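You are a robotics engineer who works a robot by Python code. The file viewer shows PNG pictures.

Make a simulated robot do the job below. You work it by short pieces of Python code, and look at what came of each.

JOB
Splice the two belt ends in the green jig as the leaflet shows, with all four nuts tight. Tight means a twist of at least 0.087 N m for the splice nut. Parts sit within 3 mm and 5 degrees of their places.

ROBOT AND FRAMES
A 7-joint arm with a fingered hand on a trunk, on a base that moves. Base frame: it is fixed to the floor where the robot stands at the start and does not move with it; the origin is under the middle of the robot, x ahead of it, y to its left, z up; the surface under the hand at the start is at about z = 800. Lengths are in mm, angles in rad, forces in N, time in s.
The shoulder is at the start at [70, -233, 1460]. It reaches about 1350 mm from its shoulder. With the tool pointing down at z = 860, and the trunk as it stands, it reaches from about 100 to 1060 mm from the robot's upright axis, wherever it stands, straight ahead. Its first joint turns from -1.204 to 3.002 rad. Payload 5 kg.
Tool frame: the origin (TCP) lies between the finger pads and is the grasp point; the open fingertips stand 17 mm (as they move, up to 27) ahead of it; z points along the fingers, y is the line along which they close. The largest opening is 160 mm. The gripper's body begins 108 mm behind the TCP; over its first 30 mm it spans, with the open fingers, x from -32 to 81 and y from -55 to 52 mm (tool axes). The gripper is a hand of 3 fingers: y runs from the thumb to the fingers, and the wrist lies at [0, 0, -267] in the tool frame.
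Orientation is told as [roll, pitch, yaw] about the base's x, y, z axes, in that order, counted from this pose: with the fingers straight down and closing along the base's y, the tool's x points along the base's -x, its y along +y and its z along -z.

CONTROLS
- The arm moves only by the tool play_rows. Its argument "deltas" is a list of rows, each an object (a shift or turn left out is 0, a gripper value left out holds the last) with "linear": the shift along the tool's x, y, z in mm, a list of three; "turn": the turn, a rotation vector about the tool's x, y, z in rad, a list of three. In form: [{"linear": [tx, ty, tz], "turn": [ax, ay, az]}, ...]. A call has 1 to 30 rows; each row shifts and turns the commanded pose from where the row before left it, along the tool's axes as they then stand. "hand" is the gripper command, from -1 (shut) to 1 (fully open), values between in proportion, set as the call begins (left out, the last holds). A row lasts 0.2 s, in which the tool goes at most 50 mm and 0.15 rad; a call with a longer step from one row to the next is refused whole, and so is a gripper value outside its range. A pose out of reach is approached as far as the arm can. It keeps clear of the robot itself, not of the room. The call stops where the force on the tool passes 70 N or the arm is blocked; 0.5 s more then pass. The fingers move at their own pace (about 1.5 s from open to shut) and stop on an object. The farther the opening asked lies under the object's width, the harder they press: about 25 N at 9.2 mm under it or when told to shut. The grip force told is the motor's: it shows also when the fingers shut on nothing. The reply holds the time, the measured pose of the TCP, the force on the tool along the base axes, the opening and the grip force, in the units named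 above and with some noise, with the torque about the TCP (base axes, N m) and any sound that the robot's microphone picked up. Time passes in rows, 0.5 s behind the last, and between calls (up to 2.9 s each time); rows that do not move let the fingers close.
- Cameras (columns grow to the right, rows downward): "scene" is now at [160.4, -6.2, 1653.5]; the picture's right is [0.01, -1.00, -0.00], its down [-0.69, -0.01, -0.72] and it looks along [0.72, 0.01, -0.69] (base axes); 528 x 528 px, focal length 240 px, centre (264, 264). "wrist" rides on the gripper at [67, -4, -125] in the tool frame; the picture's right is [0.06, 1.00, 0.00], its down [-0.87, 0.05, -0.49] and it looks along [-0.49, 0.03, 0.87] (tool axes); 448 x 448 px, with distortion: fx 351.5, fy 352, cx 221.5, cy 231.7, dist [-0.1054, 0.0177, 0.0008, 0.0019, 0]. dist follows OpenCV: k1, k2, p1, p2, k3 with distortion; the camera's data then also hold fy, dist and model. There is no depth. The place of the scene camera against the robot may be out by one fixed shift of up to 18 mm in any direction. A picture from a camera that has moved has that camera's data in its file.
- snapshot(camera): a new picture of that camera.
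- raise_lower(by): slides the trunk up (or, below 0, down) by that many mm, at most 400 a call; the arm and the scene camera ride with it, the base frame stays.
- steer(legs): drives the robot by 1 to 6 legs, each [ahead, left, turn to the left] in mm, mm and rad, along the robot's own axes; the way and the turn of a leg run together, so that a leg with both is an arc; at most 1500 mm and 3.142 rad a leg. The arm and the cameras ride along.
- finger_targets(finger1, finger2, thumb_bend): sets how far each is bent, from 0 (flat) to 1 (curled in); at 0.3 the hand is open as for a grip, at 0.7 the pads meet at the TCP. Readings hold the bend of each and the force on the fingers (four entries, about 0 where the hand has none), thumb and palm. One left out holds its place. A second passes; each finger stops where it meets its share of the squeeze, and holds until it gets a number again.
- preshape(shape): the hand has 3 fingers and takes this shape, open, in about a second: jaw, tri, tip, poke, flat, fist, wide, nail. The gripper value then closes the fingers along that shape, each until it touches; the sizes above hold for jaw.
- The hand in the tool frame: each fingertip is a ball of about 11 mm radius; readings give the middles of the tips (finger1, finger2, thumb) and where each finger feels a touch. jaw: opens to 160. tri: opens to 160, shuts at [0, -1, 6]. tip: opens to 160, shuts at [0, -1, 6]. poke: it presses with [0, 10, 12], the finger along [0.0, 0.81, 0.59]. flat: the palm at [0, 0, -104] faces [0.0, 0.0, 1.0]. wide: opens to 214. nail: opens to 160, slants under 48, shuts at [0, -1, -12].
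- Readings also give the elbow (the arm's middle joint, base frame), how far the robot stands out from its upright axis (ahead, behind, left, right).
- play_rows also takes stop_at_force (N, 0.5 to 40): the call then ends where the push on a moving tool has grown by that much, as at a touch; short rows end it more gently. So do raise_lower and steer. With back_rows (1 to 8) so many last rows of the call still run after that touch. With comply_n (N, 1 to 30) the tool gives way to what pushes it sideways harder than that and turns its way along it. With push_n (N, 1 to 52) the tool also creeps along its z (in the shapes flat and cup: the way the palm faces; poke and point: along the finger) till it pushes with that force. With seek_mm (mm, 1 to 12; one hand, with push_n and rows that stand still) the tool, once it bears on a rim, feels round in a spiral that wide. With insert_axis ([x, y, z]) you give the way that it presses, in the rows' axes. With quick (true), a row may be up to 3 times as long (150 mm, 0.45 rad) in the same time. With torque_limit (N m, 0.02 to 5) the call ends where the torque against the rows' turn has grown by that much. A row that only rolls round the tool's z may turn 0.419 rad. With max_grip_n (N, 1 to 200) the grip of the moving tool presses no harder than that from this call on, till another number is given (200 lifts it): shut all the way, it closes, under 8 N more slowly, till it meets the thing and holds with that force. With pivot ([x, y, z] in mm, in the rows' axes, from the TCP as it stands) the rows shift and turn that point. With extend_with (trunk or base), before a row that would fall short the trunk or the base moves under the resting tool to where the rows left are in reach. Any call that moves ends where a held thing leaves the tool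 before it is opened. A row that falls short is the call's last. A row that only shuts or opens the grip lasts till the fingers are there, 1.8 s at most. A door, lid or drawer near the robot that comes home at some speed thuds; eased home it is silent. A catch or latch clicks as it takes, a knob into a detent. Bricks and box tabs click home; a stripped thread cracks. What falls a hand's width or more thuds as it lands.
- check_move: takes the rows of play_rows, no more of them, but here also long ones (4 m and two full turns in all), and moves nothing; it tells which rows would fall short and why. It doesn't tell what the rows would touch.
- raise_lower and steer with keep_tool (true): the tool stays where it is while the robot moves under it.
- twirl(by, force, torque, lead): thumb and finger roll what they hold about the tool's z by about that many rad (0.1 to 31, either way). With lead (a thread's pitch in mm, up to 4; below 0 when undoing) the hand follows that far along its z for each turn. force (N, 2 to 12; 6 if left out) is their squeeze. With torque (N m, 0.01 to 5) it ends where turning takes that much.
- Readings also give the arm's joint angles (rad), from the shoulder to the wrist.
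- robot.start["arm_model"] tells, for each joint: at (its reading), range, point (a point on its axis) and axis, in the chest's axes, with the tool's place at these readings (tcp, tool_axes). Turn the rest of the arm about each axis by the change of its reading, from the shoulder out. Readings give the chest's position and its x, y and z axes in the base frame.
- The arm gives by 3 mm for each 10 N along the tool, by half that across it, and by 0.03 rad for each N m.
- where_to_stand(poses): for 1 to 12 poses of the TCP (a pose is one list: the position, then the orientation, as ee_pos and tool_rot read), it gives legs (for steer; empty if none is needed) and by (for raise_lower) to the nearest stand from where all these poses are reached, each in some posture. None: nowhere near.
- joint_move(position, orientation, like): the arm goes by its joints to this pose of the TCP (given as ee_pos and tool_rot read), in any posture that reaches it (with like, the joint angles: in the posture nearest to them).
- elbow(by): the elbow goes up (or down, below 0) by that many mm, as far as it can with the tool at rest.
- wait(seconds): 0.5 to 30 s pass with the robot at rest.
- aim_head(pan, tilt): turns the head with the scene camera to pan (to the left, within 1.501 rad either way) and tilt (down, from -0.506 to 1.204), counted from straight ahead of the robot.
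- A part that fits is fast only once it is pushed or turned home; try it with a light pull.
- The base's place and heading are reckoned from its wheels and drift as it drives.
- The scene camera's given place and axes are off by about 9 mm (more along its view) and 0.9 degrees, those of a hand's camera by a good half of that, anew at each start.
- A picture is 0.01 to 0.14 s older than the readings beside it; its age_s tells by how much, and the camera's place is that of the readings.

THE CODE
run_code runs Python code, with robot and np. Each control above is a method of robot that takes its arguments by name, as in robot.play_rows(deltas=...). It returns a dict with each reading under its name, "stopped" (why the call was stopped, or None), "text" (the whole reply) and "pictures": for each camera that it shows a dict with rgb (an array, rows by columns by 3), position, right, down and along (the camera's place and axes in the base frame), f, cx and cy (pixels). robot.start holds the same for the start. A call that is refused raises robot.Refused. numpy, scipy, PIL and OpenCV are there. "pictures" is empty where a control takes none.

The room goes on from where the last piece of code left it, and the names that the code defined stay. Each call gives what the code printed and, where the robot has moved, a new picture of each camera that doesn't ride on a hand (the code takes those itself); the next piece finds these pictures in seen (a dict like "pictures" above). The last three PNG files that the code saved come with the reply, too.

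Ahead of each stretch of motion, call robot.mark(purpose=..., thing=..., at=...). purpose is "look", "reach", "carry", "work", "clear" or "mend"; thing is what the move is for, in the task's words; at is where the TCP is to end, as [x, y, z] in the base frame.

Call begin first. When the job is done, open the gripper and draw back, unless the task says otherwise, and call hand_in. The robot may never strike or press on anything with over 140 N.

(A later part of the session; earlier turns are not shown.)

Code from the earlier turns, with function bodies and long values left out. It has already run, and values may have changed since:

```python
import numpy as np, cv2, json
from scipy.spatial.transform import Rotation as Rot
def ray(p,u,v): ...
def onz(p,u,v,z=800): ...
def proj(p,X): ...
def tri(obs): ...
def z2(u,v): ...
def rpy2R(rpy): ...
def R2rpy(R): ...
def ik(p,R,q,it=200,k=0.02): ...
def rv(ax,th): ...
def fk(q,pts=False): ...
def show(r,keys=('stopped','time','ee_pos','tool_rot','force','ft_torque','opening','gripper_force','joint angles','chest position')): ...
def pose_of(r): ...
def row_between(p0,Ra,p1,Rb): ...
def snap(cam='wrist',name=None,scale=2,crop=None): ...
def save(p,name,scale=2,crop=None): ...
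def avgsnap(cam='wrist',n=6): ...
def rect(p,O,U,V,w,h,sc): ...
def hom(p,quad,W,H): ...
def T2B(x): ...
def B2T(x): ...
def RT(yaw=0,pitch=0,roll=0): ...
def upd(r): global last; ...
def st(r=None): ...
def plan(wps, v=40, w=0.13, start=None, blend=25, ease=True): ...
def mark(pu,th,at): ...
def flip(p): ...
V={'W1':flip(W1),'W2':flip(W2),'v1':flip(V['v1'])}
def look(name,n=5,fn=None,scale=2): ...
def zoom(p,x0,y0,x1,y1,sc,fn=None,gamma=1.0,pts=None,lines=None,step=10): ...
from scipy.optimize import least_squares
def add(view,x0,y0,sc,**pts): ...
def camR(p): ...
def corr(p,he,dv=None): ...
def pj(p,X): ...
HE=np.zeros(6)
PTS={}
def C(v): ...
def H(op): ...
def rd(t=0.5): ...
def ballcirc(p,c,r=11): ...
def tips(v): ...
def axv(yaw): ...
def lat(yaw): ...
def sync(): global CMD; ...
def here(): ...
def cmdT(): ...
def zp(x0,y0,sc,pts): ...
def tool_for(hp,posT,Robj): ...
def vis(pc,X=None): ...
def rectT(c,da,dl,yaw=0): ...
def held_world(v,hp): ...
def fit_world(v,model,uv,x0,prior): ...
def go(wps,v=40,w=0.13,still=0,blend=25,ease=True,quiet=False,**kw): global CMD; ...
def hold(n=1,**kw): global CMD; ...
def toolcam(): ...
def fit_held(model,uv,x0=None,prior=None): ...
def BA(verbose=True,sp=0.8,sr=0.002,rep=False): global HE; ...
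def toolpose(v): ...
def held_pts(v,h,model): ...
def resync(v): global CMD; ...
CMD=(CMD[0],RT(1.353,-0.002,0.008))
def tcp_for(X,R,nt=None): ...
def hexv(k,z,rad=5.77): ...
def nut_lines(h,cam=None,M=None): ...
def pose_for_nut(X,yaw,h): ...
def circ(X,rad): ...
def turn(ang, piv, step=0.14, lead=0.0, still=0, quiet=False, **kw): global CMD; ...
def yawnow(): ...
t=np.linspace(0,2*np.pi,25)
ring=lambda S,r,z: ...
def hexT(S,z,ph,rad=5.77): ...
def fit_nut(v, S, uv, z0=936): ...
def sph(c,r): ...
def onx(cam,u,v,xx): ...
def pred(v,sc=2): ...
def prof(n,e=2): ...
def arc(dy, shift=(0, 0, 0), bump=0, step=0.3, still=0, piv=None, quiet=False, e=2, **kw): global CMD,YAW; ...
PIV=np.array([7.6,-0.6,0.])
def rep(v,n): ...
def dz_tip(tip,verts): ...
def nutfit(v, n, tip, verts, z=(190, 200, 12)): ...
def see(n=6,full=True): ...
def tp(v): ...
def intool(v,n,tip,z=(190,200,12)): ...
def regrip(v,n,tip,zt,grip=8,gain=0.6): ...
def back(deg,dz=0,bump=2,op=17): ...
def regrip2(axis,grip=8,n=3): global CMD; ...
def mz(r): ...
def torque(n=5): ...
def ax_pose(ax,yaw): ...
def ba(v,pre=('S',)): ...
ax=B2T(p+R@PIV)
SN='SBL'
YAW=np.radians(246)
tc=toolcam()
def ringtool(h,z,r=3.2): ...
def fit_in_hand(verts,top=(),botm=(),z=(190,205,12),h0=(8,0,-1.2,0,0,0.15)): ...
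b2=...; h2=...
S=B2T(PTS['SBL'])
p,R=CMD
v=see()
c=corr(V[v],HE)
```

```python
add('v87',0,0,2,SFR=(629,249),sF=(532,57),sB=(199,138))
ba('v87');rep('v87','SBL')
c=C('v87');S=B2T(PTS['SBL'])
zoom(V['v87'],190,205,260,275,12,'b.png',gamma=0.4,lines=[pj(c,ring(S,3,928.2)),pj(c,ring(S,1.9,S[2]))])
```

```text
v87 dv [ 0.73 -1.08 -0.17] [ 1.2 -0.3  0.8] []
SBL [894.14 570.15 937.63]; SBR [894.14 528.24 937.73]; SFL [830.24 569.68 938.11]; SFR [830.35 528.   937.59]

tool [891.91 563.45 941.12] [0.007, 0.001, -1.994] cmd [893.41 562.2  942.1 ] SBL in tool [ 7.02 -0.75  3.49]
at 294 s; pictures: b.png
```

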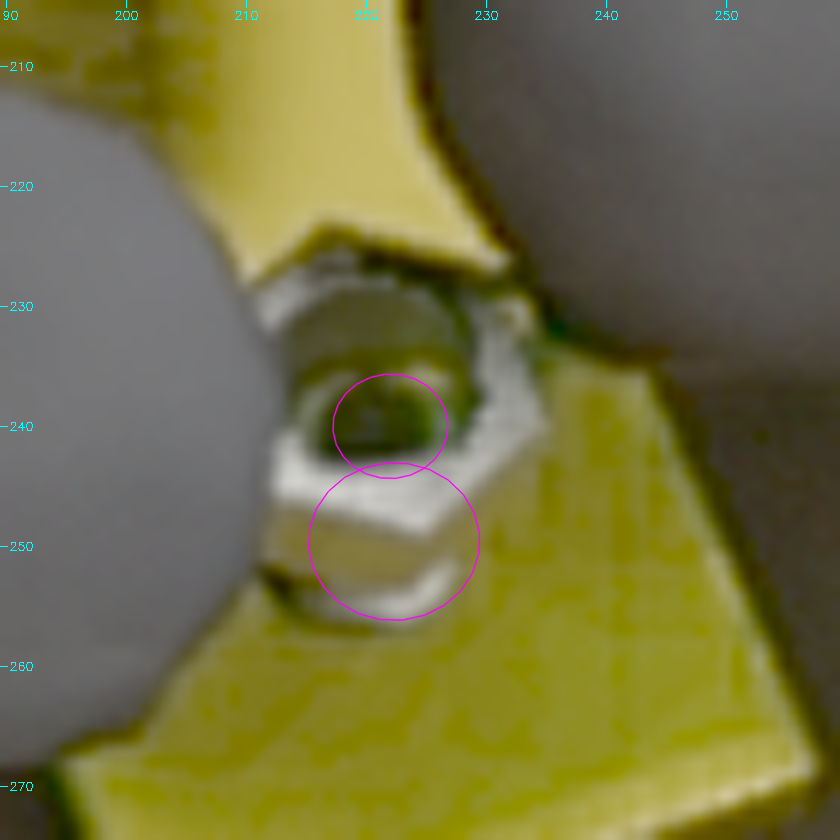

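```python
p,R=CMD
mark('carry','splice nut',B2T(p+R@np.array([-0.9,0,7])))
r=go([(B2T(p+R@np.array([-0.9,0,1.0])),R),(B2T(p+R@np.array([-0.9,0,7.2])),R)],v=1.2,blend=0.4,ease=False,still=1,stop_at_force=2.5)
v=see();pred(v)
zoom(V[v],190,205,260,275,12,'b.png',gamma=0.5)
```

```text
t 296.7 stop stopped in row 8: the force on the tool changed by as much as was asked; the commanded pose now lies on the row's line, as far along as the tool got | T [890.63 560.26 933.4 ] rpy [0.007, -0.001, -1.993] | F [-0.91 -0.13  1.1 ] M [ 0.02  0.03 -0.04] | open 0.0 grip 7.9 | q [ 1.64  0.15 -2.24  1.77 -0.92 -0.06 -2.71] | chest z 1541.3
    finger forces: [6.3, 0.0, 0.0, 0.1, 6.9, 0.0]
    fingertips: [[15.2, 11.6, -11.1], [-14.5, 5.6, -14.0], [0.1, -12.6, -12.1]]
    touch: [[8.3, 4.8, -1.6], -, [6.7, -5.5, -0.8]]
    joints allow a turn about the tool's z of: [5.934, -0.349]
    stopped in row 8: the force on the tool changed by as much as was asked; the commanded pose now lies on the row's line, as far along as the tool got
v88 tool [891.55 562.34 933.02] cmd [893.04 561.38 934.9 ]
{'SFR': (636, 228), 'SFL': (734, 364), 'SBR': (376, 304), 'SBL': (444, 468), 'B1F': (763, 300), 'B1B': (289, 456), 'sF': (534, 39), 'sB': (191, 121)}
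at 297 s; pictures: scene, a.png, b.png
```

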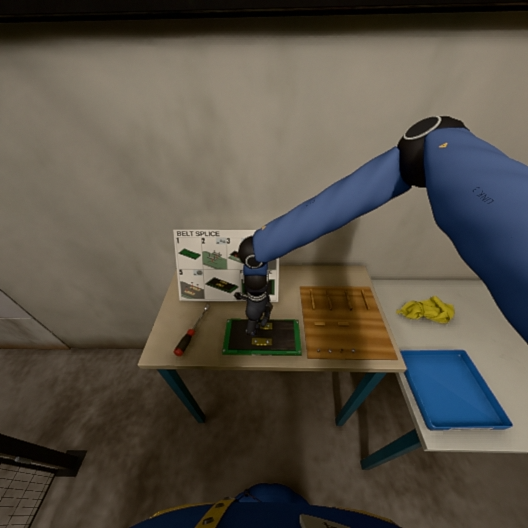

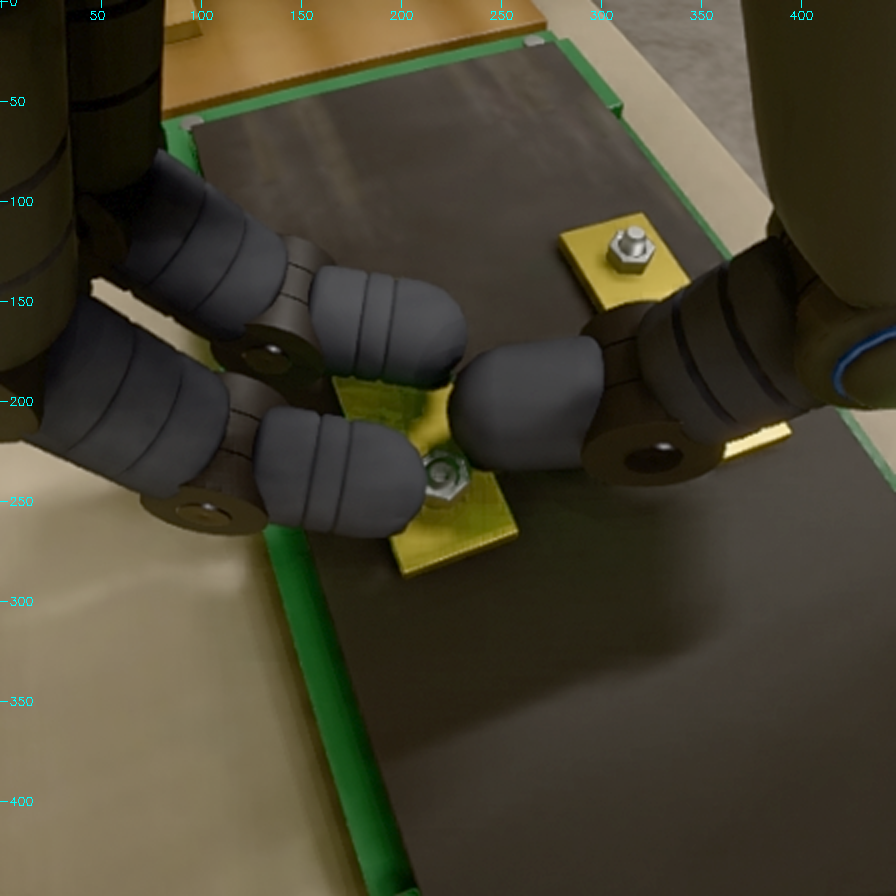

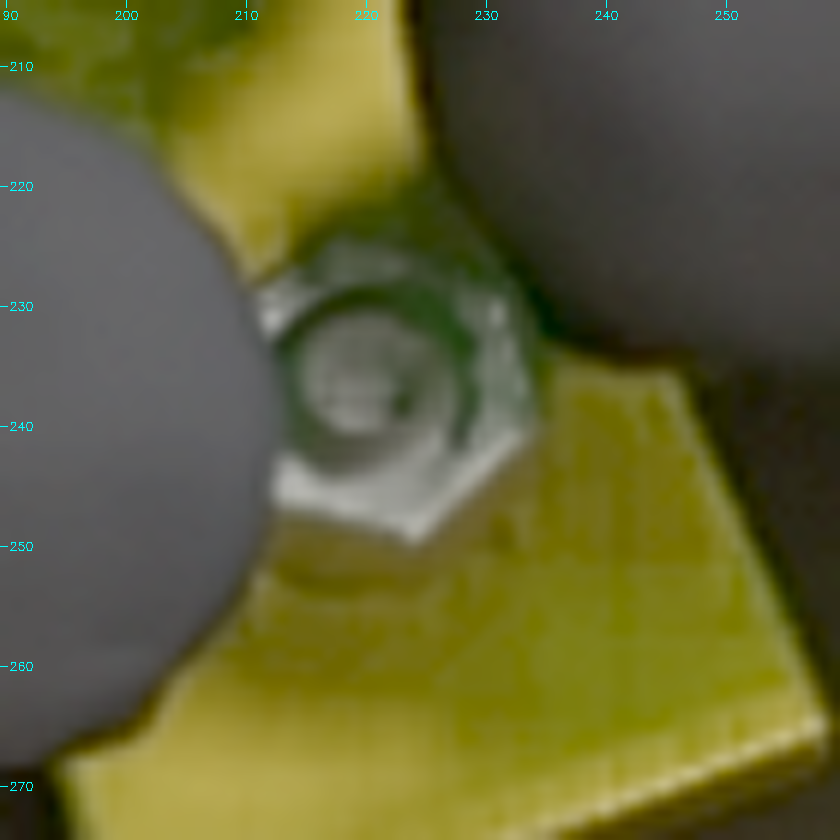

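```python
def first_stroke(piv,endyaw=-56):
    global YAW
    r=turn(np.radians(120),piv,step=0.14,push_n=2,torque_limit=0.1);YAW-=np.radians(120)
    assert not r['stopped']
    r=arc(np.radians(endyaw)-YAW,shift=(0,0,max(0,933.0-cmdT()[2])*0.5),piv=piv,step=0.2,torque_limit=0.1,still=1)
    return r
mark('work','splice nut',ax_pose([S[0],S[1],932.3],-56)[0])
r=first_stroke([8.2,-0.3,0])
v=see(full=False);zoom(V[v],190,200,260,270,12,'c.png',gamma=0.55)
if not r['stopped']:
    mark('work','splice nut',ax_pose([S[0],S[1],932.5],242)[0])
    back(298,dz=933.6-cmdT()[2],bump=3)
v=see();pred(v)
```

```text
t 300.1 stop None | T [888.29 576.69 933.3 ] rpy [-0.005, 0.005, 2.194] | F [-0.81  3.01  0.4 ] M [0.   0.   0.02] | open 0.0 grip 7.5 | q [ 1.43  0.24 -1.92  1.72 -1.21 -0.2  -0.72] | chest z 1541.2
    finger forces: [6.1, 0.0, 0.0, 0.1, 7.6, 0.1]
    fingertips: [[15.2, 11.6, -11.1], [-14.5, 5.6, -14.0], [0.1, -12.6, -12.1]]
    touch: [[9.2, 5.6, -0.9], -, [7.1, -5.5, -0.5]]
    joints allow a turn about the tool's z of: [3.665, -2.443]
t 304.1 stop None | T [899.33 562.68 933.5 ] rpy [0.001, -0.005, -0.983] | F [-1.67  0.76  1.2 ] M [-0.03  0.03  0.01] | open 0.0 grip 8.6 | q [ 1.42  0.26 -1.91  1.71 -1.22 -0.2   2.43] | chest z 1541.4
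    finger forces: [6.5, 0.0, 0.1, 0.1, 6.6, 0.0]
    fingertips: [[14.7, 11.4, -9.9], [-14.5, 5.6, -14.0], [-0.5, -12.9, -12.6]]
    touch: [[9.1, 4.9, 0.3], -, [6.4, -5.3, -0.8]]
    joints allow a turn about the tool's z of: [0.524, -5.585]
    yaw -56.0 axis cmd [896.1  568.99 933.3 ]
v89 tool [897.86 562.8  933.66] cmd [900.94 562.36 933.3 ]
t 309.7 stop None | T [891.39 561.08 934.1 ] rpy [0.006, 0.002, -2.065] | F [ 0.81 -0.44 -0.3 ] M [-0.02 -0.01  0.  ] | open 16.5 grip 0.2 | q [ 1.65  0.14 -2.25  1.77 -0.91 -0.06 -2.63] | chest z 1542.1
    finger forces: [0.0, 0.1, 0.0, 0.0, 0.0, 0.0]
    fingertips: [[14.7, 19.4, -10.4], [-15.4, 19.4, -11.6], [-0.4, -20.9, -12.9]]
    joints allow a turn about the tool's z of: [5.76, -0.524]
    yaw 242.0 axis cmd [896.19 568.33 933.6 ]
v90 tool [891.36 561.87 933.04] cmd [893.15 561.34 933.6 ]
{'SFR': (619, 220), 'SFL': (725, 350), 'SBR': (366, 310), 'SBL': (447, 470), 'B1F': (746, 284), 'B1B': (288, 468), 'sF': (500, 36), 'sB': (160, 134)}
at 310 s; pictures: scene, c.png, b.png, a.png
```

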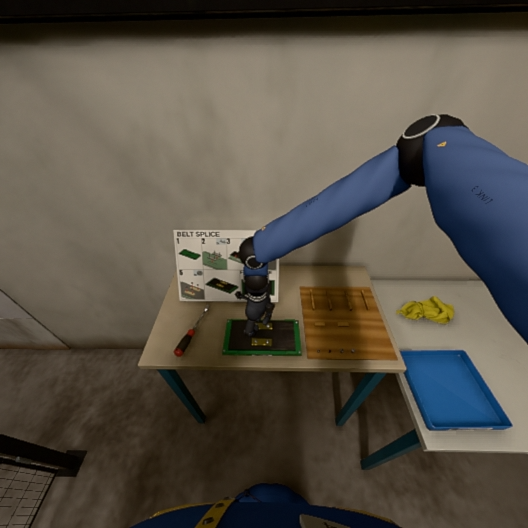

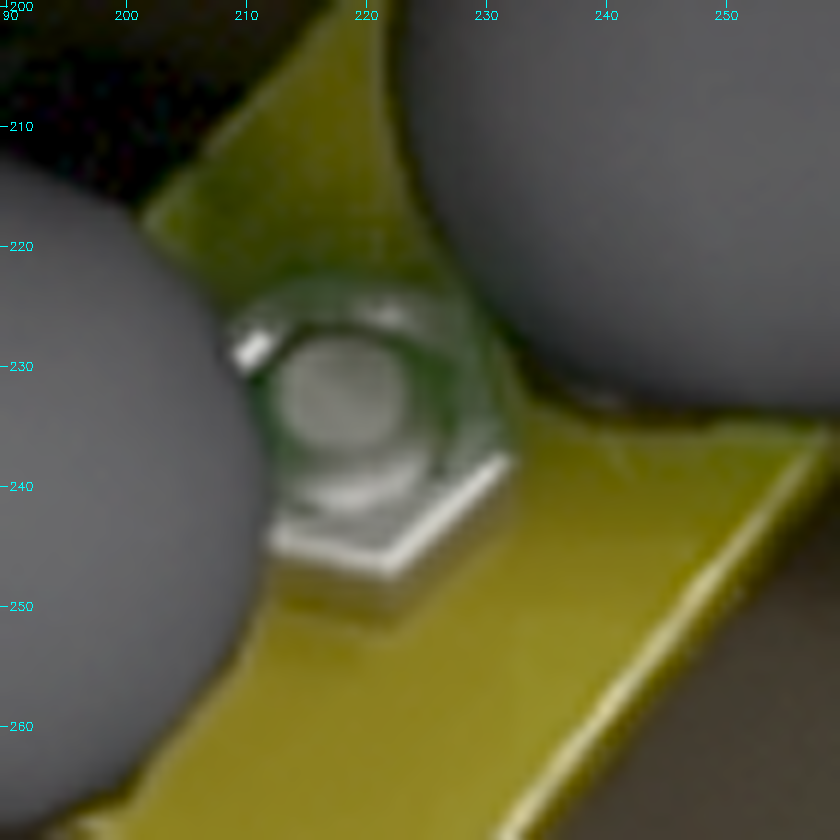

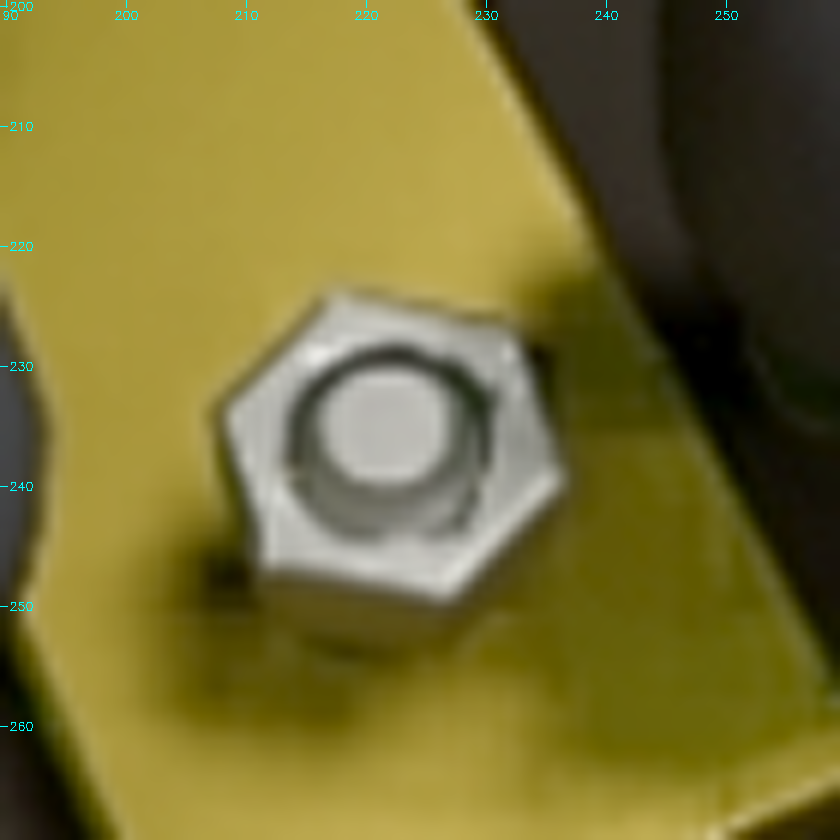

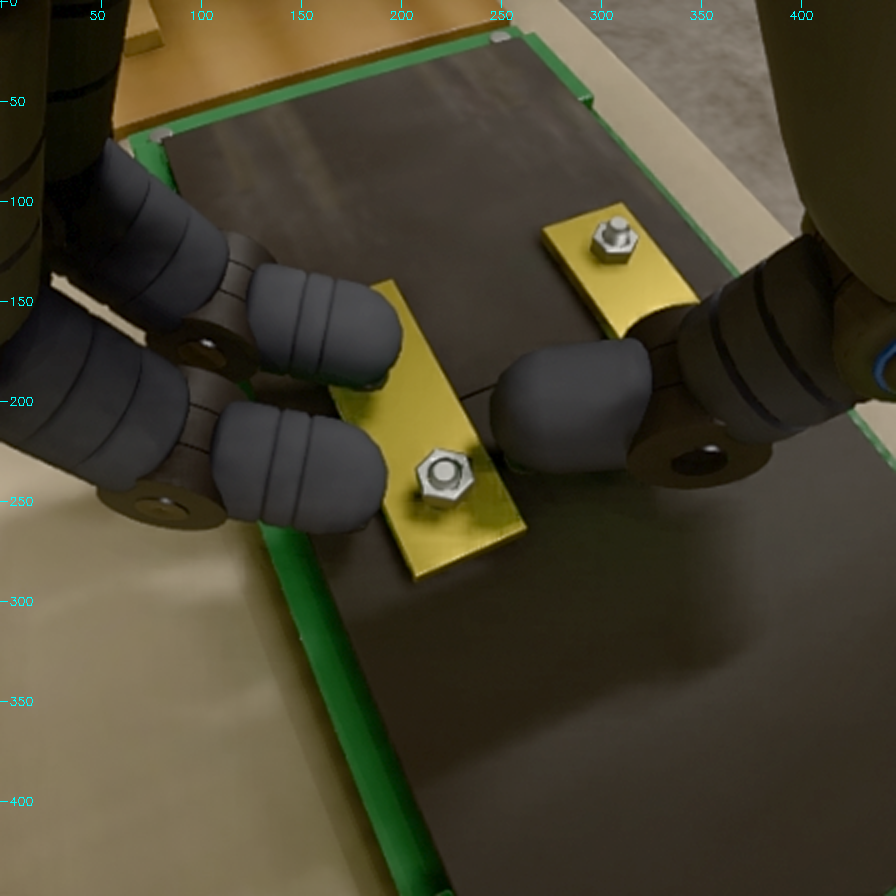

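```python
nutfit('v90','SBL',(385,427),[(334,288),(516,326),(568,480),(450,601),(259,567),(215,412)]);print(intool('v90','SBL',(385,427)))
def axis(): p,R=CMD;return B2T(p+R@PIV)
def cycle(deg=300,dz=-0.5,ret=299,zs=0):
    mark('work','splice nut',ax_pose(axis(),np.degrees(YAW)-deg)[0])
    r=upd(robot.play_rows(deltas=[{'linear':[0,0,0]}],hand=-1,max_grip_n=8));print('  grip',r['finger forces'],r.get('touch'),B2T(r['force']))
    r=arc(np.radians(-deg),shift=(0,0,zs),step=0.21,torque_limit=0.1,still=1)
    v=see(2,False);zoom(V[v],190,200,260,270,12,'c.png',gamma=0.55)
    assert not r['stopped'] and r['finger forces'][0]>2 and r['finger forces'][4]>2
    mark('work','splice nut',ax_pose(axis()+[0,0,dz],np.degrees(YAW)+ret)[0])
    return back(ret,dz=dz,bump=3.5)
cycle(300,dz=-0.6,zs=-0.4,ret=300)
v=see(4,False)
cycle(300,dz=-0.5,zs=0,ret=300)
v=see();pred(v)
```

```text
v90 nut top 936.42 (tip-1.21) flats 52.7
(array([ 8.81, -0.77, -4.6 ]), np.float64(933.0367335563861))
  grip [5.4, 0.0, 0.0, 0.1, 5.6, 0.0] [[8.3, 4.3, -1.0], None, [6.7, -6.9, -2.1]] [-0.67  0.92 -0.2 ]
t 317.2 stop None | T [898.37 562.96 934.1 ] rpy [0.006, -0.004, -1.024] | F [-1.29  3.15  1.1 ] M [-0.    0.01 -0.01] | open 0.5 grip 7.6 | q [ 1.4   0.27 -1.87  1.72 -1.25 -0.23  2.46] | chest z 1539.0
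    finger forces: [7.4, 0.1, 0.0, 0.0, 6.1, 0.0]
    fingertips: [[14.9, 11.5, -11.0], [-15.6, 6.8, -13.8], [0.3, -14.1, -13.3]]
    touch: [[9.6, 4.4, -0.8], -, [7.8, -5.6, -1.8]]
    joints allow a turn about the tool's z of: [0.524, -5.76]
    yaw -58.0 axis cmd [896.19 568.33 933.2 ]
v91 tool [899.18 563.69 933.68] cmd [900.73 562.2  933.2 ]
t 323.0 stop None | T [890.5  559.46 933.  ] rpy [0.011, 0.0, -2.059] | F [-0.66  0.61  0.  ] M [-0.05 -0.01  0.02] | open 16.7 grip 0.0 | q [ 1.67  0.13 -2.27  1.77 -0.89 -0.05 -2.62] | chest z 1539.4
    finger forces: [0.1, 0.0, 0.0, 0.1, 0.0, 0.1]
    fingertips: [[14.9, 18.4, -11.6], [-14.8, 18.4, -11.6], [-0.3, -21.3, -13.0]]
    joints allow a turn about the tool's z of: [5.76, -0.524]
    yaw 242.0 axis cmd [896.19 568.33 932.6 ]
v92 tool [891.35 563.29 933.93] cmd [893.15 561.34 932.6 ]
  grip [2.3, 0.1, 0.1, 0.1, 2.8, 0.0] [[9.0, 4.2, -2.1], None, [7.5, -5.6, -1.4]] [0.16 0.7  0.4 ]
t 330.1 stop None | T [897.65 562.9  933.7 ] rpy [0.002, -0.005, -1.02] | F [-0.94  0.5   1.2 ] M [ 0.01 -0.03  0.  ] | open 0.0 grip 8.1 | q [ 1.41  0.26 -1.9   1.71 -1.23 -0.21  2.46] | chest z 1542.5
    finger forces: [6.4, 0.0, 0.0, 0.0, 6.7, 0.0]
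    fingertips: [[14.0, 12.5, -10.0], [-15.1, 5.8, -14.0], [0.0, -12.7, -13.0]]
    touch: [[9.4, 4.6, -1.4], -, [7.3, -4.5, -2.3]]
    joints allow a turn about the tool's z of: [0.524, -5.76]
    yaw -58.0 axis cmd [896.19 568.33 932.6 ]
v93 tool [895.58 565.17 932.01] cmd [900.73 562.2  932.6 ]
t 335.9 stop None | T [890.61 560.58 931.7 ] rpy [0.007, 0.005, -2.06] | F [-0.54  0.87 -0.3 ] M [0.   0.   0.03] | open 15.8 grip 0.0 | q [ 1.64  0.15 -2.23  1.77 -0.92 -0.06 -2.64] | chest z 1541.6
    finger forces: [0.1, 0.0, 0.0, 0.0, 0.0, 0.1]
    fingertips: [[14.7, 19.1, -11.1], [-14.8, 18.5, -12.1], [-0.5, -21.4, -12.1]]
    joints allow a turn about the tool's z of: [5.76, -0.524]
    yaw 242.0 axis cmd [896.19 568.33 932.1 ]
v94 tool [891.13 562.76 932.54] cmd [893.15 561.34 932.1 ]
{'SFR': (617, 216), 'SFL': (723, 346), 'SBR': (363, 305), 'SBL': (444, 465), 'B1F': (745, 281), 'B1B': (285, 463), 'sF': (500, 32), 'sB': (159, 130)}
at 336 s; pictures: scene, c.png, b.png, a.png
```

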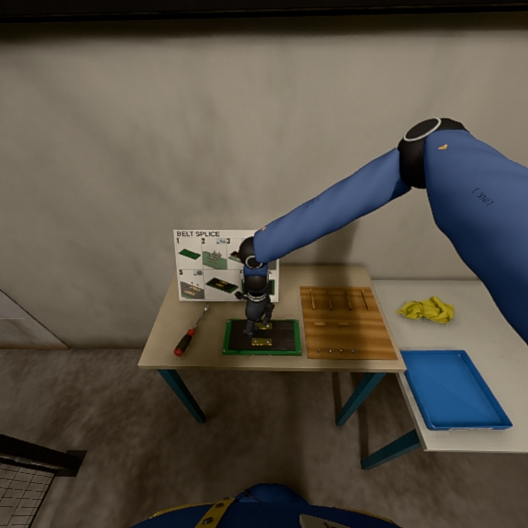

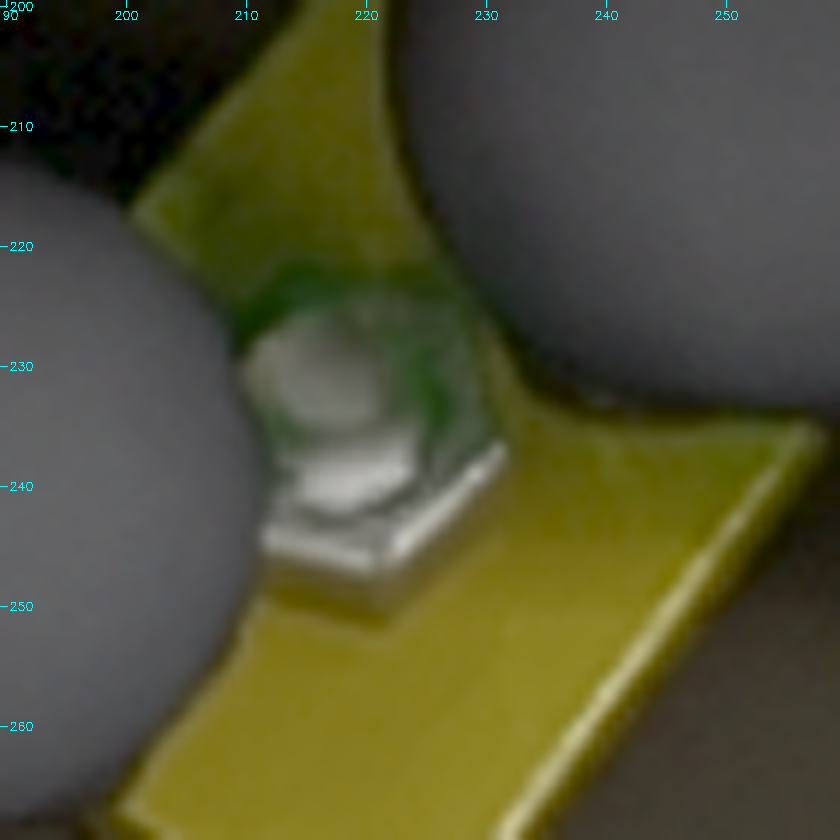

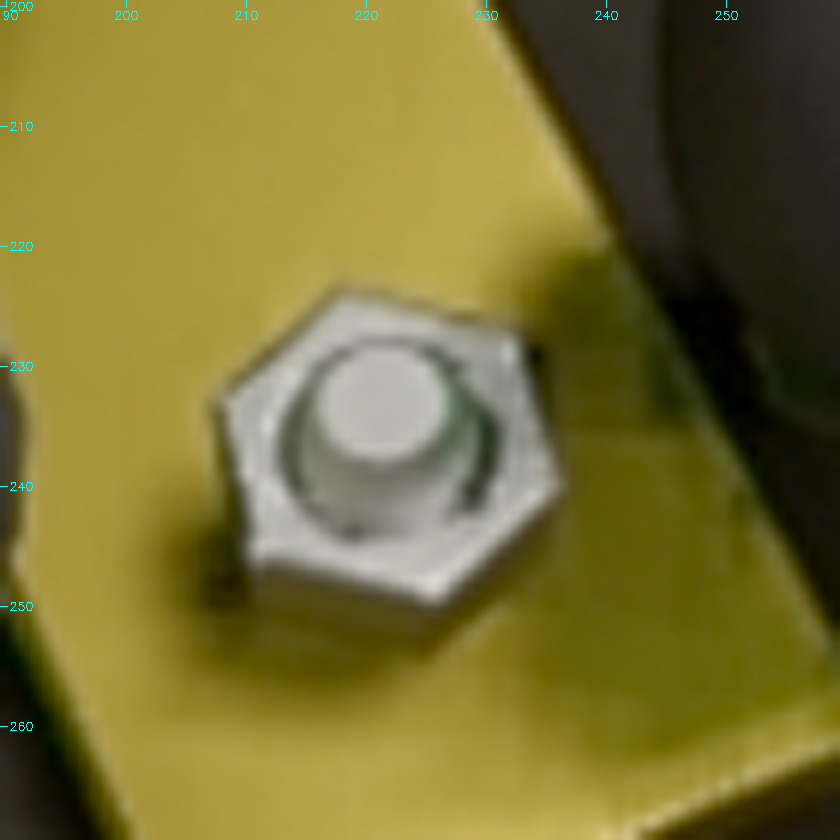

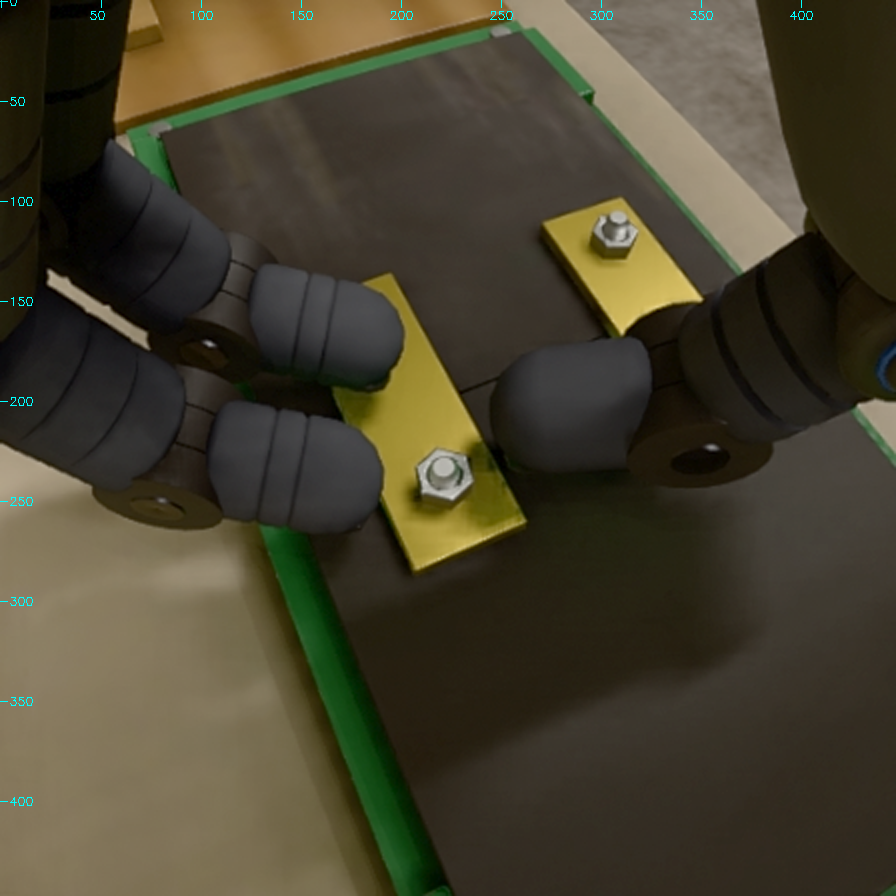

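```python
nutfit('v94','SBL',(382,402),[(341,285),(521,328),(566,485),(437,606),(249,558),(214,400)]);print(intool('v94','SBL',(382,402)))
cycle(300,dz=0.2,zs=-1.1,ret=300)
v=see();pred(v)
```

```text
v94 nut top 934.78 (tip-2.85) flats 49.8
(array([ 8.19, -0.64, -5.07]), np.float64(932.541131915734))
  grip [3.6, 0.0, 0.0, 0.1, 3.8, 0.1] [[9.0, 4.3, -1.1], None, [7.0, -6.5, -1.9]] [-0.6  -0.12  0.3 ]
t 342.9 stop None | T [896.87 562.4  932.8 ] rpy [-0.001, -0.004, -1.02] | F [-5.29  3.56  0.6 ] M [ 0.   -0.03  0.01] | open 0.0 grip 8.3 | q [ 1.39  0.27 -1.87  1.71 -1.26 -0.22  2.45] | chest z 1540.6
    finger forces: [5.9, 0.1, 0.0, 0.0, 4.5, 0.0]
    fingertips: [[14.9, 6.3, -12.5], [-14.3, 5.7, -12.7], [0.2, -9.0, -13.6]]
    touch: [[8.9, 1.2, -3.4], -, [4.9, -0.9, -6.0]]
    joints allow a turn about the tool's z of: [0.524, -5.76]
    yaw -58.0 axis cmd [896.19 568.33 931.  ]
v95 tool [896.18 563.87 932.94] cmd [900.73 562.2  931.  ]
t 349.1 stop None | T [889.33 560.3  933.7 ] rpy [0.006, 0.0, -2.056] | F [ 0.15 -0.69  0.  ] M [ 0.01  0.01 -0.01] | open 15.7 grip 0.0 | q [ 1.65  0.14 -2.25  1.77 -0.9  -0.06 -2.64] | chest z 1544.5
    finger forces: [0.0, 0.0, 0.1, 0.0, 0.1, 0.0]
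    fingertips: [[15.0, 18.7, -11.5], [-14.9, 19.0, -12.5], [-0.4, -20.3, -13.3]]
    joints allow a turn about the tool's z of: [5.76, -0.524]
    yaw 242.0 axis cmd [896.19 568.33 931.2 ]
v96 tool [890.79 563.6  932.37] cmd [893.15 561.34 931.2 ]
{'SFR': (616, 215), 'SFL': (720, 345), 'SBR': (361, 302), 'SBL': (440, 462), 'B1F': (744, 280), 'B1B': (282, 460), 'sF': (502, 33), 'sB': (161, 128)}
at 349 s; pictures: scene, c.png, b.png, a.png
```

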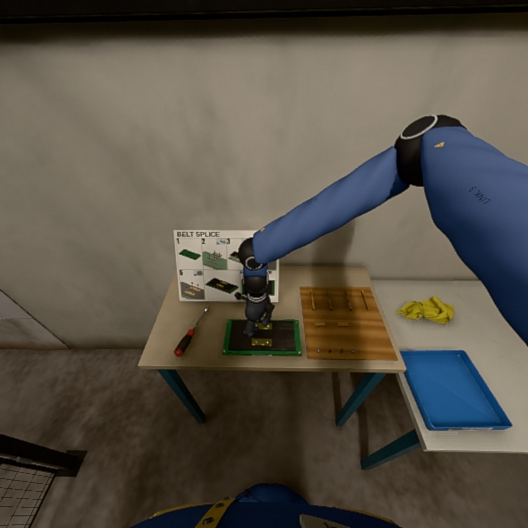

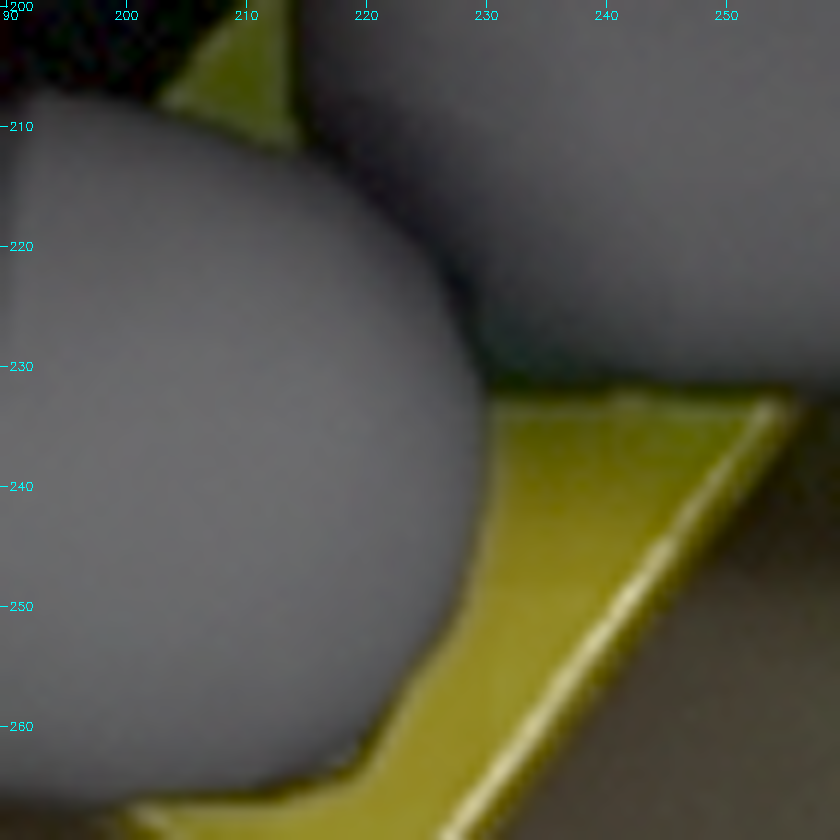

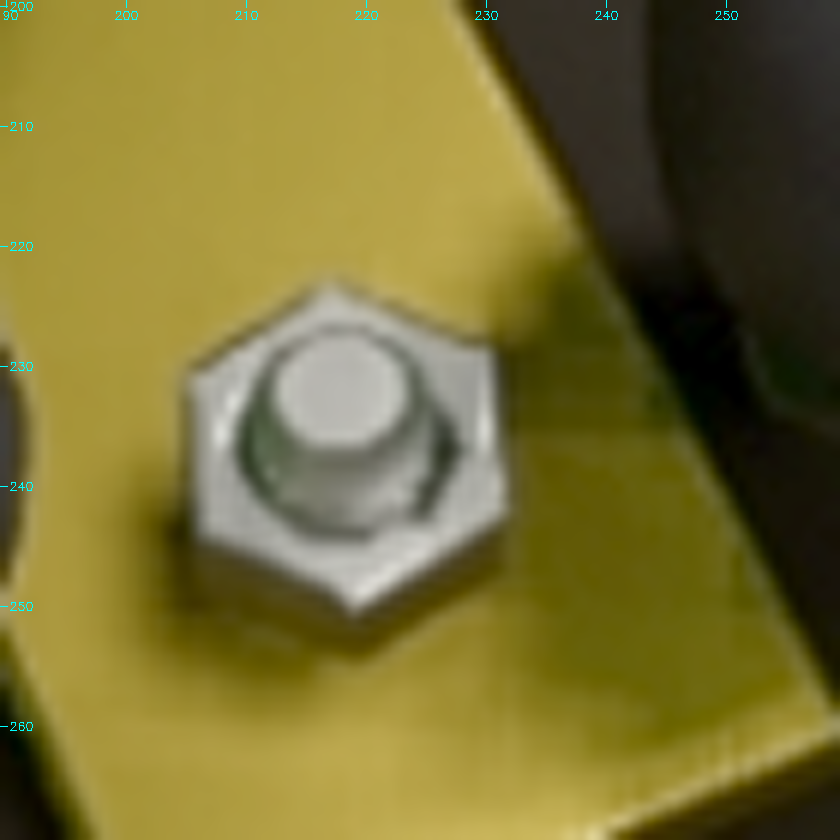

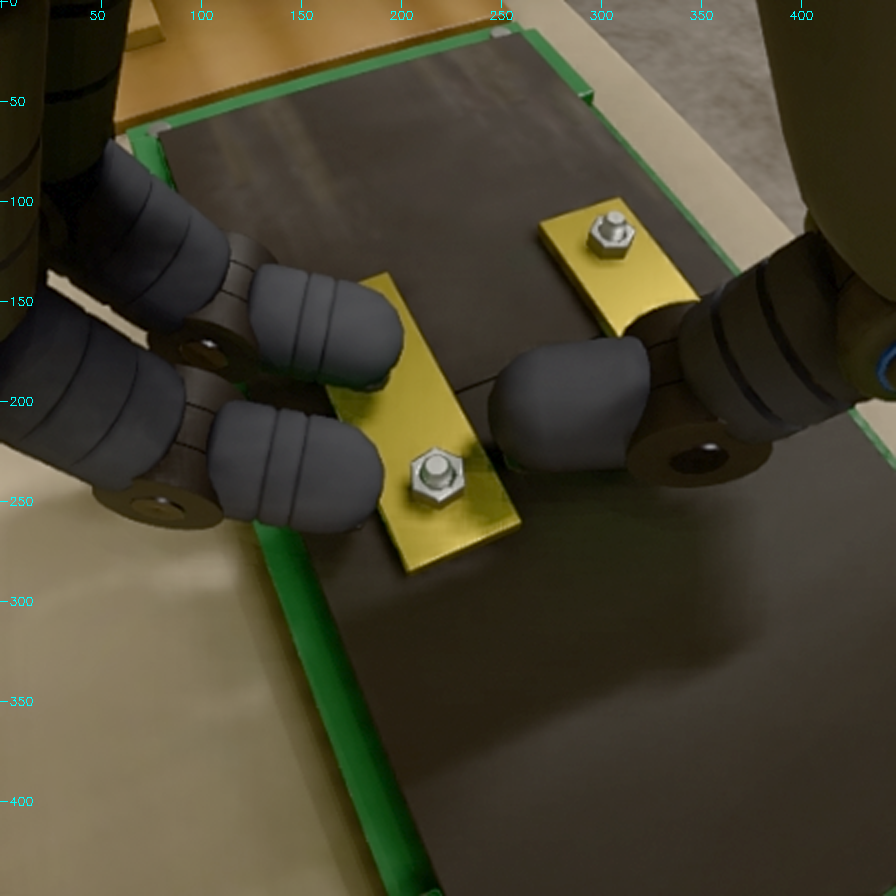

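```python
add('v96',0,0,2,SFR=(615,216),sF=(500,32),sB=(159,128));add('v96',190,200,12,SBL=(341,390))
ba('v96');rep('v96','SBL')
nutfit('v96','SBL',(341,390),[(329,279),(496,345),(511,517),(355,612),(195,535),(185,372)])
c=C('v96');print([B2T(onz(c,*q,928.2)) for q in zp(0,0,2,[(387,273),(520,521),(408,572)])])
```

```text
v96 dv [-0.81 -0.42 -0.29] [ 0.9 -0.3  1. ] []
SBL [894.24 570.19 937.61]; SBR [894.22 528.25 937.74]; SFL [830.27 569.73 938.11]; SFR [830.37 528.02 937.59]

tool [890.08 563.27 932.02] [0.007, 0.001, -2.054] cmd [893.15 561.34 931.2 ] SBL in tool [ 8.06  0.51 -5.58]
v96 nut top 933.95 (tip-3.66) flats 40.2
[array([883.06, 514.55, 928.2 ]), array([882.84, 583.59, 928.2 ]), array([906.44, 584.07, 928.2 ])]
at 349 s; pictures: none, as the robot has not moved
```

```python
mark('work','splice nut',ax_pose(axis()+[0,0,-2.5],8)[0])
arc(np.radians(-14),shift=(0,0,-1.4),step=0.12,quiet=True,e=1)
r=upd(robot.play_rows(deltas=[{'linear':[0,0,0]}],hand=-1,max_grip_n=10));print('  grip',r['finger forces'],r.get('touch'),B2T(r['force']),here())
r=arc(np.radians(-220),shift=(0,0,-1.2),step=0.145,torque_limit=0.08,still=1,e=1);print('Mz',mz(r))
v=see();pred(v)
```

```text
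grip [4.2, 0.1, 0.0, 0.0, 4.1, 0.0] [[8.1, 5.3, -1.2], None, [7.1, -4.9, -2.4]] [-0.52  0.23  0.9 ] [889.7  563.01 931.9 ]
t 357.7 stop None | T [901.01 570.15 932.4 ] rpy [-0.005, -0.003, 0.138] | F [-0.2   0.25  0.5 ] M [ 0.01  0.03 -0.03] | open 0.1 grip 10.1 | q [ 1.41  0.25 -1.89  1.69 -1.24 -0.21  1.3 ] | chest z 1542.6
    finger forces: [7.1, 0.1, 0.0, 0.0, 7.7, 0.0]
    fingertips: [[15.2, 12.6, -9.7], [-15.4, 5.1, -13.5], [-0.3, -13.5, -12.3]]
    touch: [[9.3, 5.4, -0.5], -, [6.7, -5.2, -0.9]]
    joints allow a turn about the tool's z of: [1.745, -4.538]
    yaw 8.0 axis cmd [896.19 568.33 928.6 ]
Mz -0.02784513886486727
v97 tool [900.99 569.73 931.06] cmd [903.63 569.98 928.6 ]
{'SFR': (627, 890), 'SFL': (346, 833), 'SBR': (658, 495), 'SBL': (433, 455), 'B1B': (551, 390), 'sBL': (27, 324)}
at 358 s; pictures: scene, b.png, a.png
```

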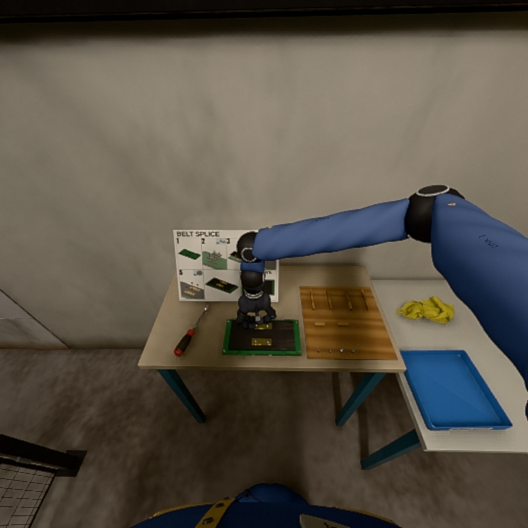

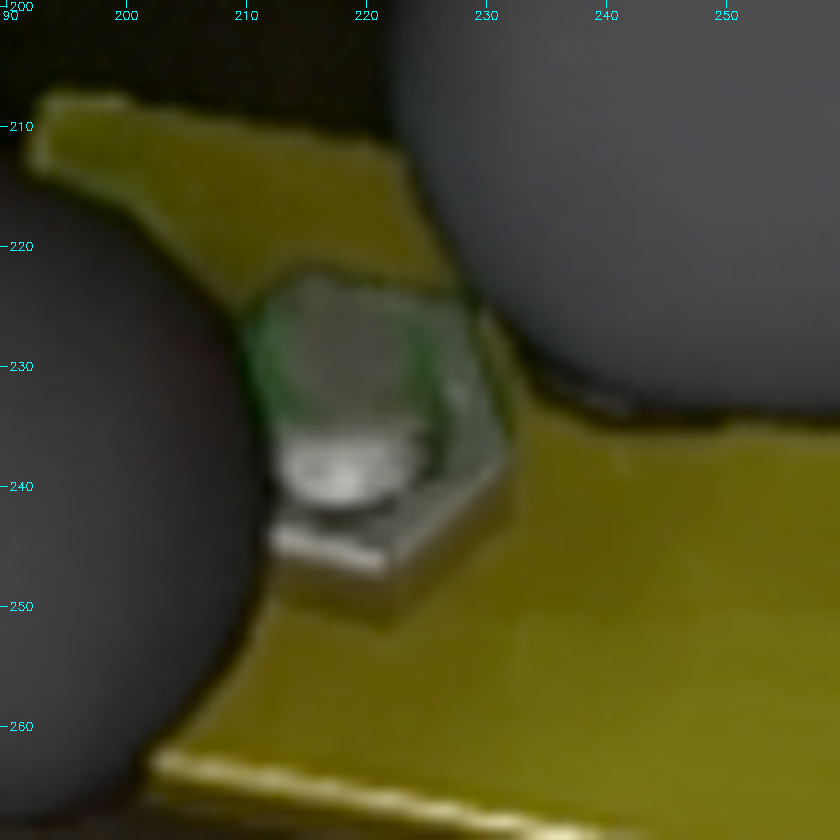

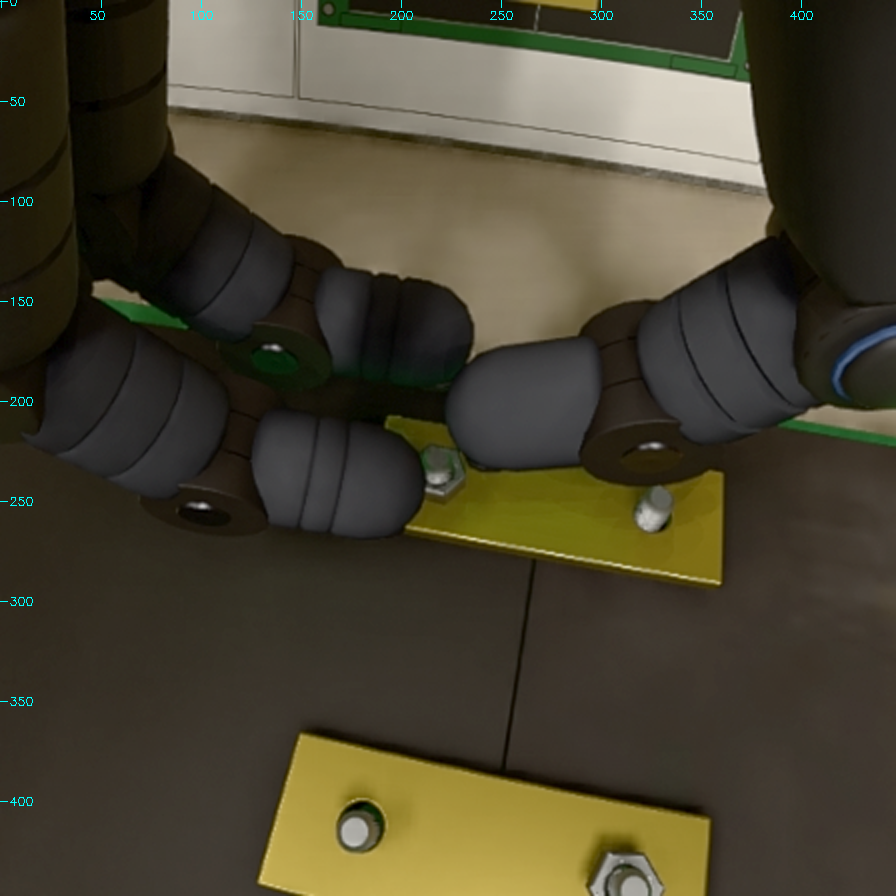

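```python
add('v97',0,0,2,SBR=(659,495),SFL=(354,831));add('v97',190,200,12,SBL=(345,345))
ba('v97');rep('v97','SBL')
resync('v97')
S=B2T(PTS['SBL']);sh=np.array([S[0],S[1],929.2])-axis();print(sh)
mark('work','splice nut',ax_pose(axis()+sh,128)[0])
upd(robot.play_rows(deltas=[{'linear':[0,0,0]}],hand=H(15)))
arc(np.radians(120),shift=sh,step=0.25,still=1)
v=see();pred(v)
```

```text
v97 dv [-0.44  0.71  1.31] [ 0.7  0.1 -3.2] []
SBL [894.25 570.15 937.6 ]; SBR [894.24 528.23 937.74]; SFL [830.29 569.69 938.11]; SFR [830.39 528.   937.6 ]

tool [900.59 570.32 932.37] [-0.005, -0.002, 0.132] cmd [903.63 569.98 928.6 ] SBL in tool [ 6.29  0.65 -5.25]
cmd [903.63 569.98 928.6 ] [-0.0, 0.0, 0.14] seen [900.59 570.32 932.37] [-0.005, -0.002, 0.132]
[ 1.1   1.49 -3.17]
t 361.8 stop None | T [889.99 576.15 927.8 ] rpy [-0.003, 0.008, 2.235] | F [ 0.13 -0.91 -0.4 ] M [ 0.01 -0.02 -0.01] | open 15.1 grip 0.1 | q [ 1.58  0.15 -2.17  1.73 -0.98 -0.09 -0.68] | chest z 1547.9
    finger forces: [0.0, 0.1, 0.0, 0.0, 0.0, 0.0]
    fingertips: [[14.7, 17.6, -11.9], [-15.0, 17.2, -11.7], [0.8, -19.3, -13.3]]
    joints allow a turn about the tool's z of: [3.84, -2.443]
    yaw 128.0 axis cmd [894.25 570.15 929.2 ]
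v98 tool [891.42 574.95 927.22] cmd [889.1  575.77 929.2 ]
{'SFR': (49, 390), 'SFL': (212, 264), 'SBR': (263, 611), 'SBL': (436, 441), 'B1F': (90, 297), 'B1B': (475, 643), 'sFL': (456, 68), 'sBL': (800, 259)}
at 362 s; pictures: scene, b.png, a.png
```

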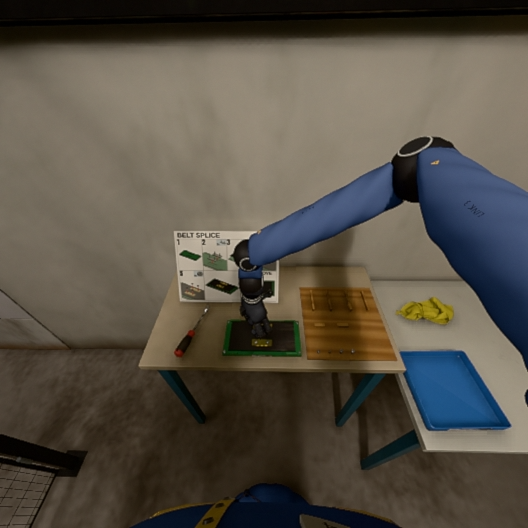

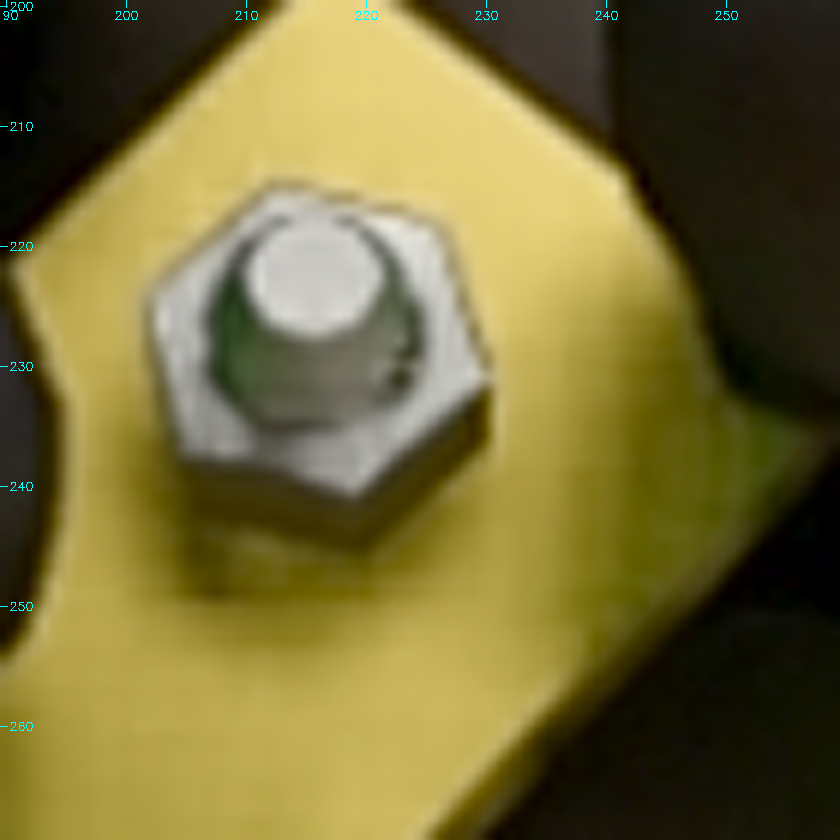

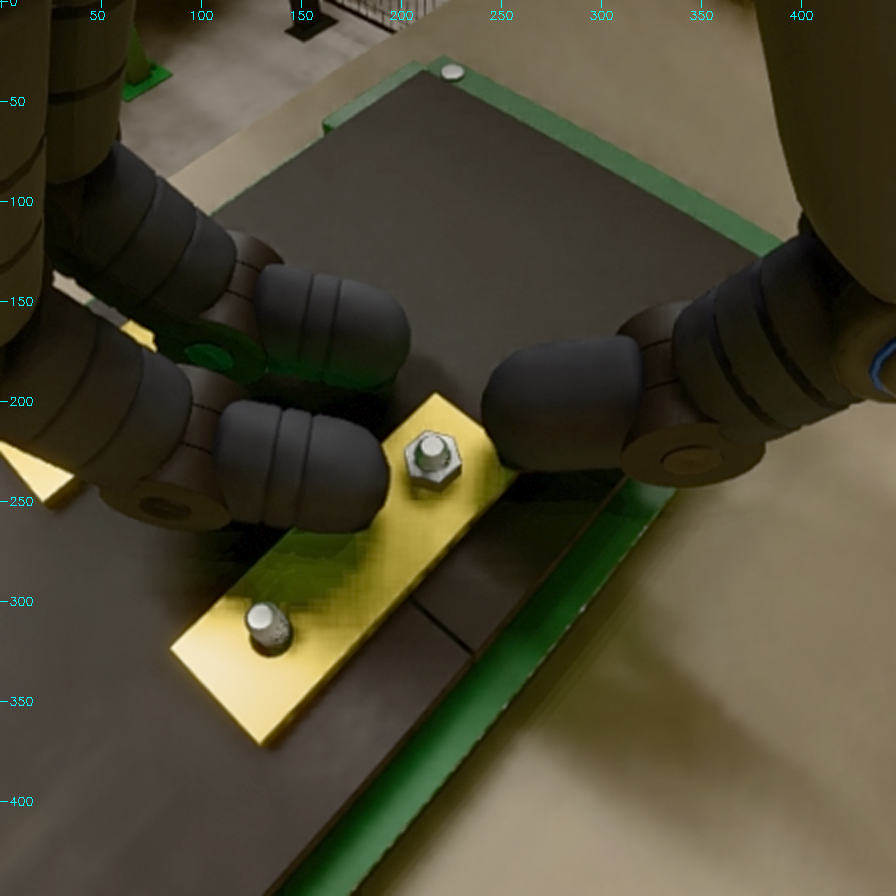

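```python
add('v98',0,0,2,SBR=(262,615),B1B=(473,653),sFL=(453,72));add('v98',190,200,12,SBL=(314,276))
ba('v98');rep('v98','SBL')
nutfit('v98','SBL',(314,276),[(277,180),(438,221),(493,381),(356,498),(183,457),(144,301)]);print(intool('v98','SBL',(314,276)))
```

```text
v98 dv [0.13 0.5  1.04] [ 0.9  0.7 -1.7] [('B1B', [-0.2, -2.9])]
SBL [894.23 570.13 937.63]; SBR [894.24 528.23 937.73]; SFL [830.29 569.67 938.11]; SFR [830.39 527.98 937.6 ]

tool [891.54 575.63 928.33] [-0.003, 0.008, 2.234] cmd [889.1  575.77 929.2 ] SBL in tool [ 6.06  1.24 -9.25]
v98 nut top 933.43 (tip-4.19) flats 56.5
(array([ 6.06,  1.51, -9.25]), np.float64(928.3349378945103))
at 362 s; pictures: none, as the robot has not moved
```

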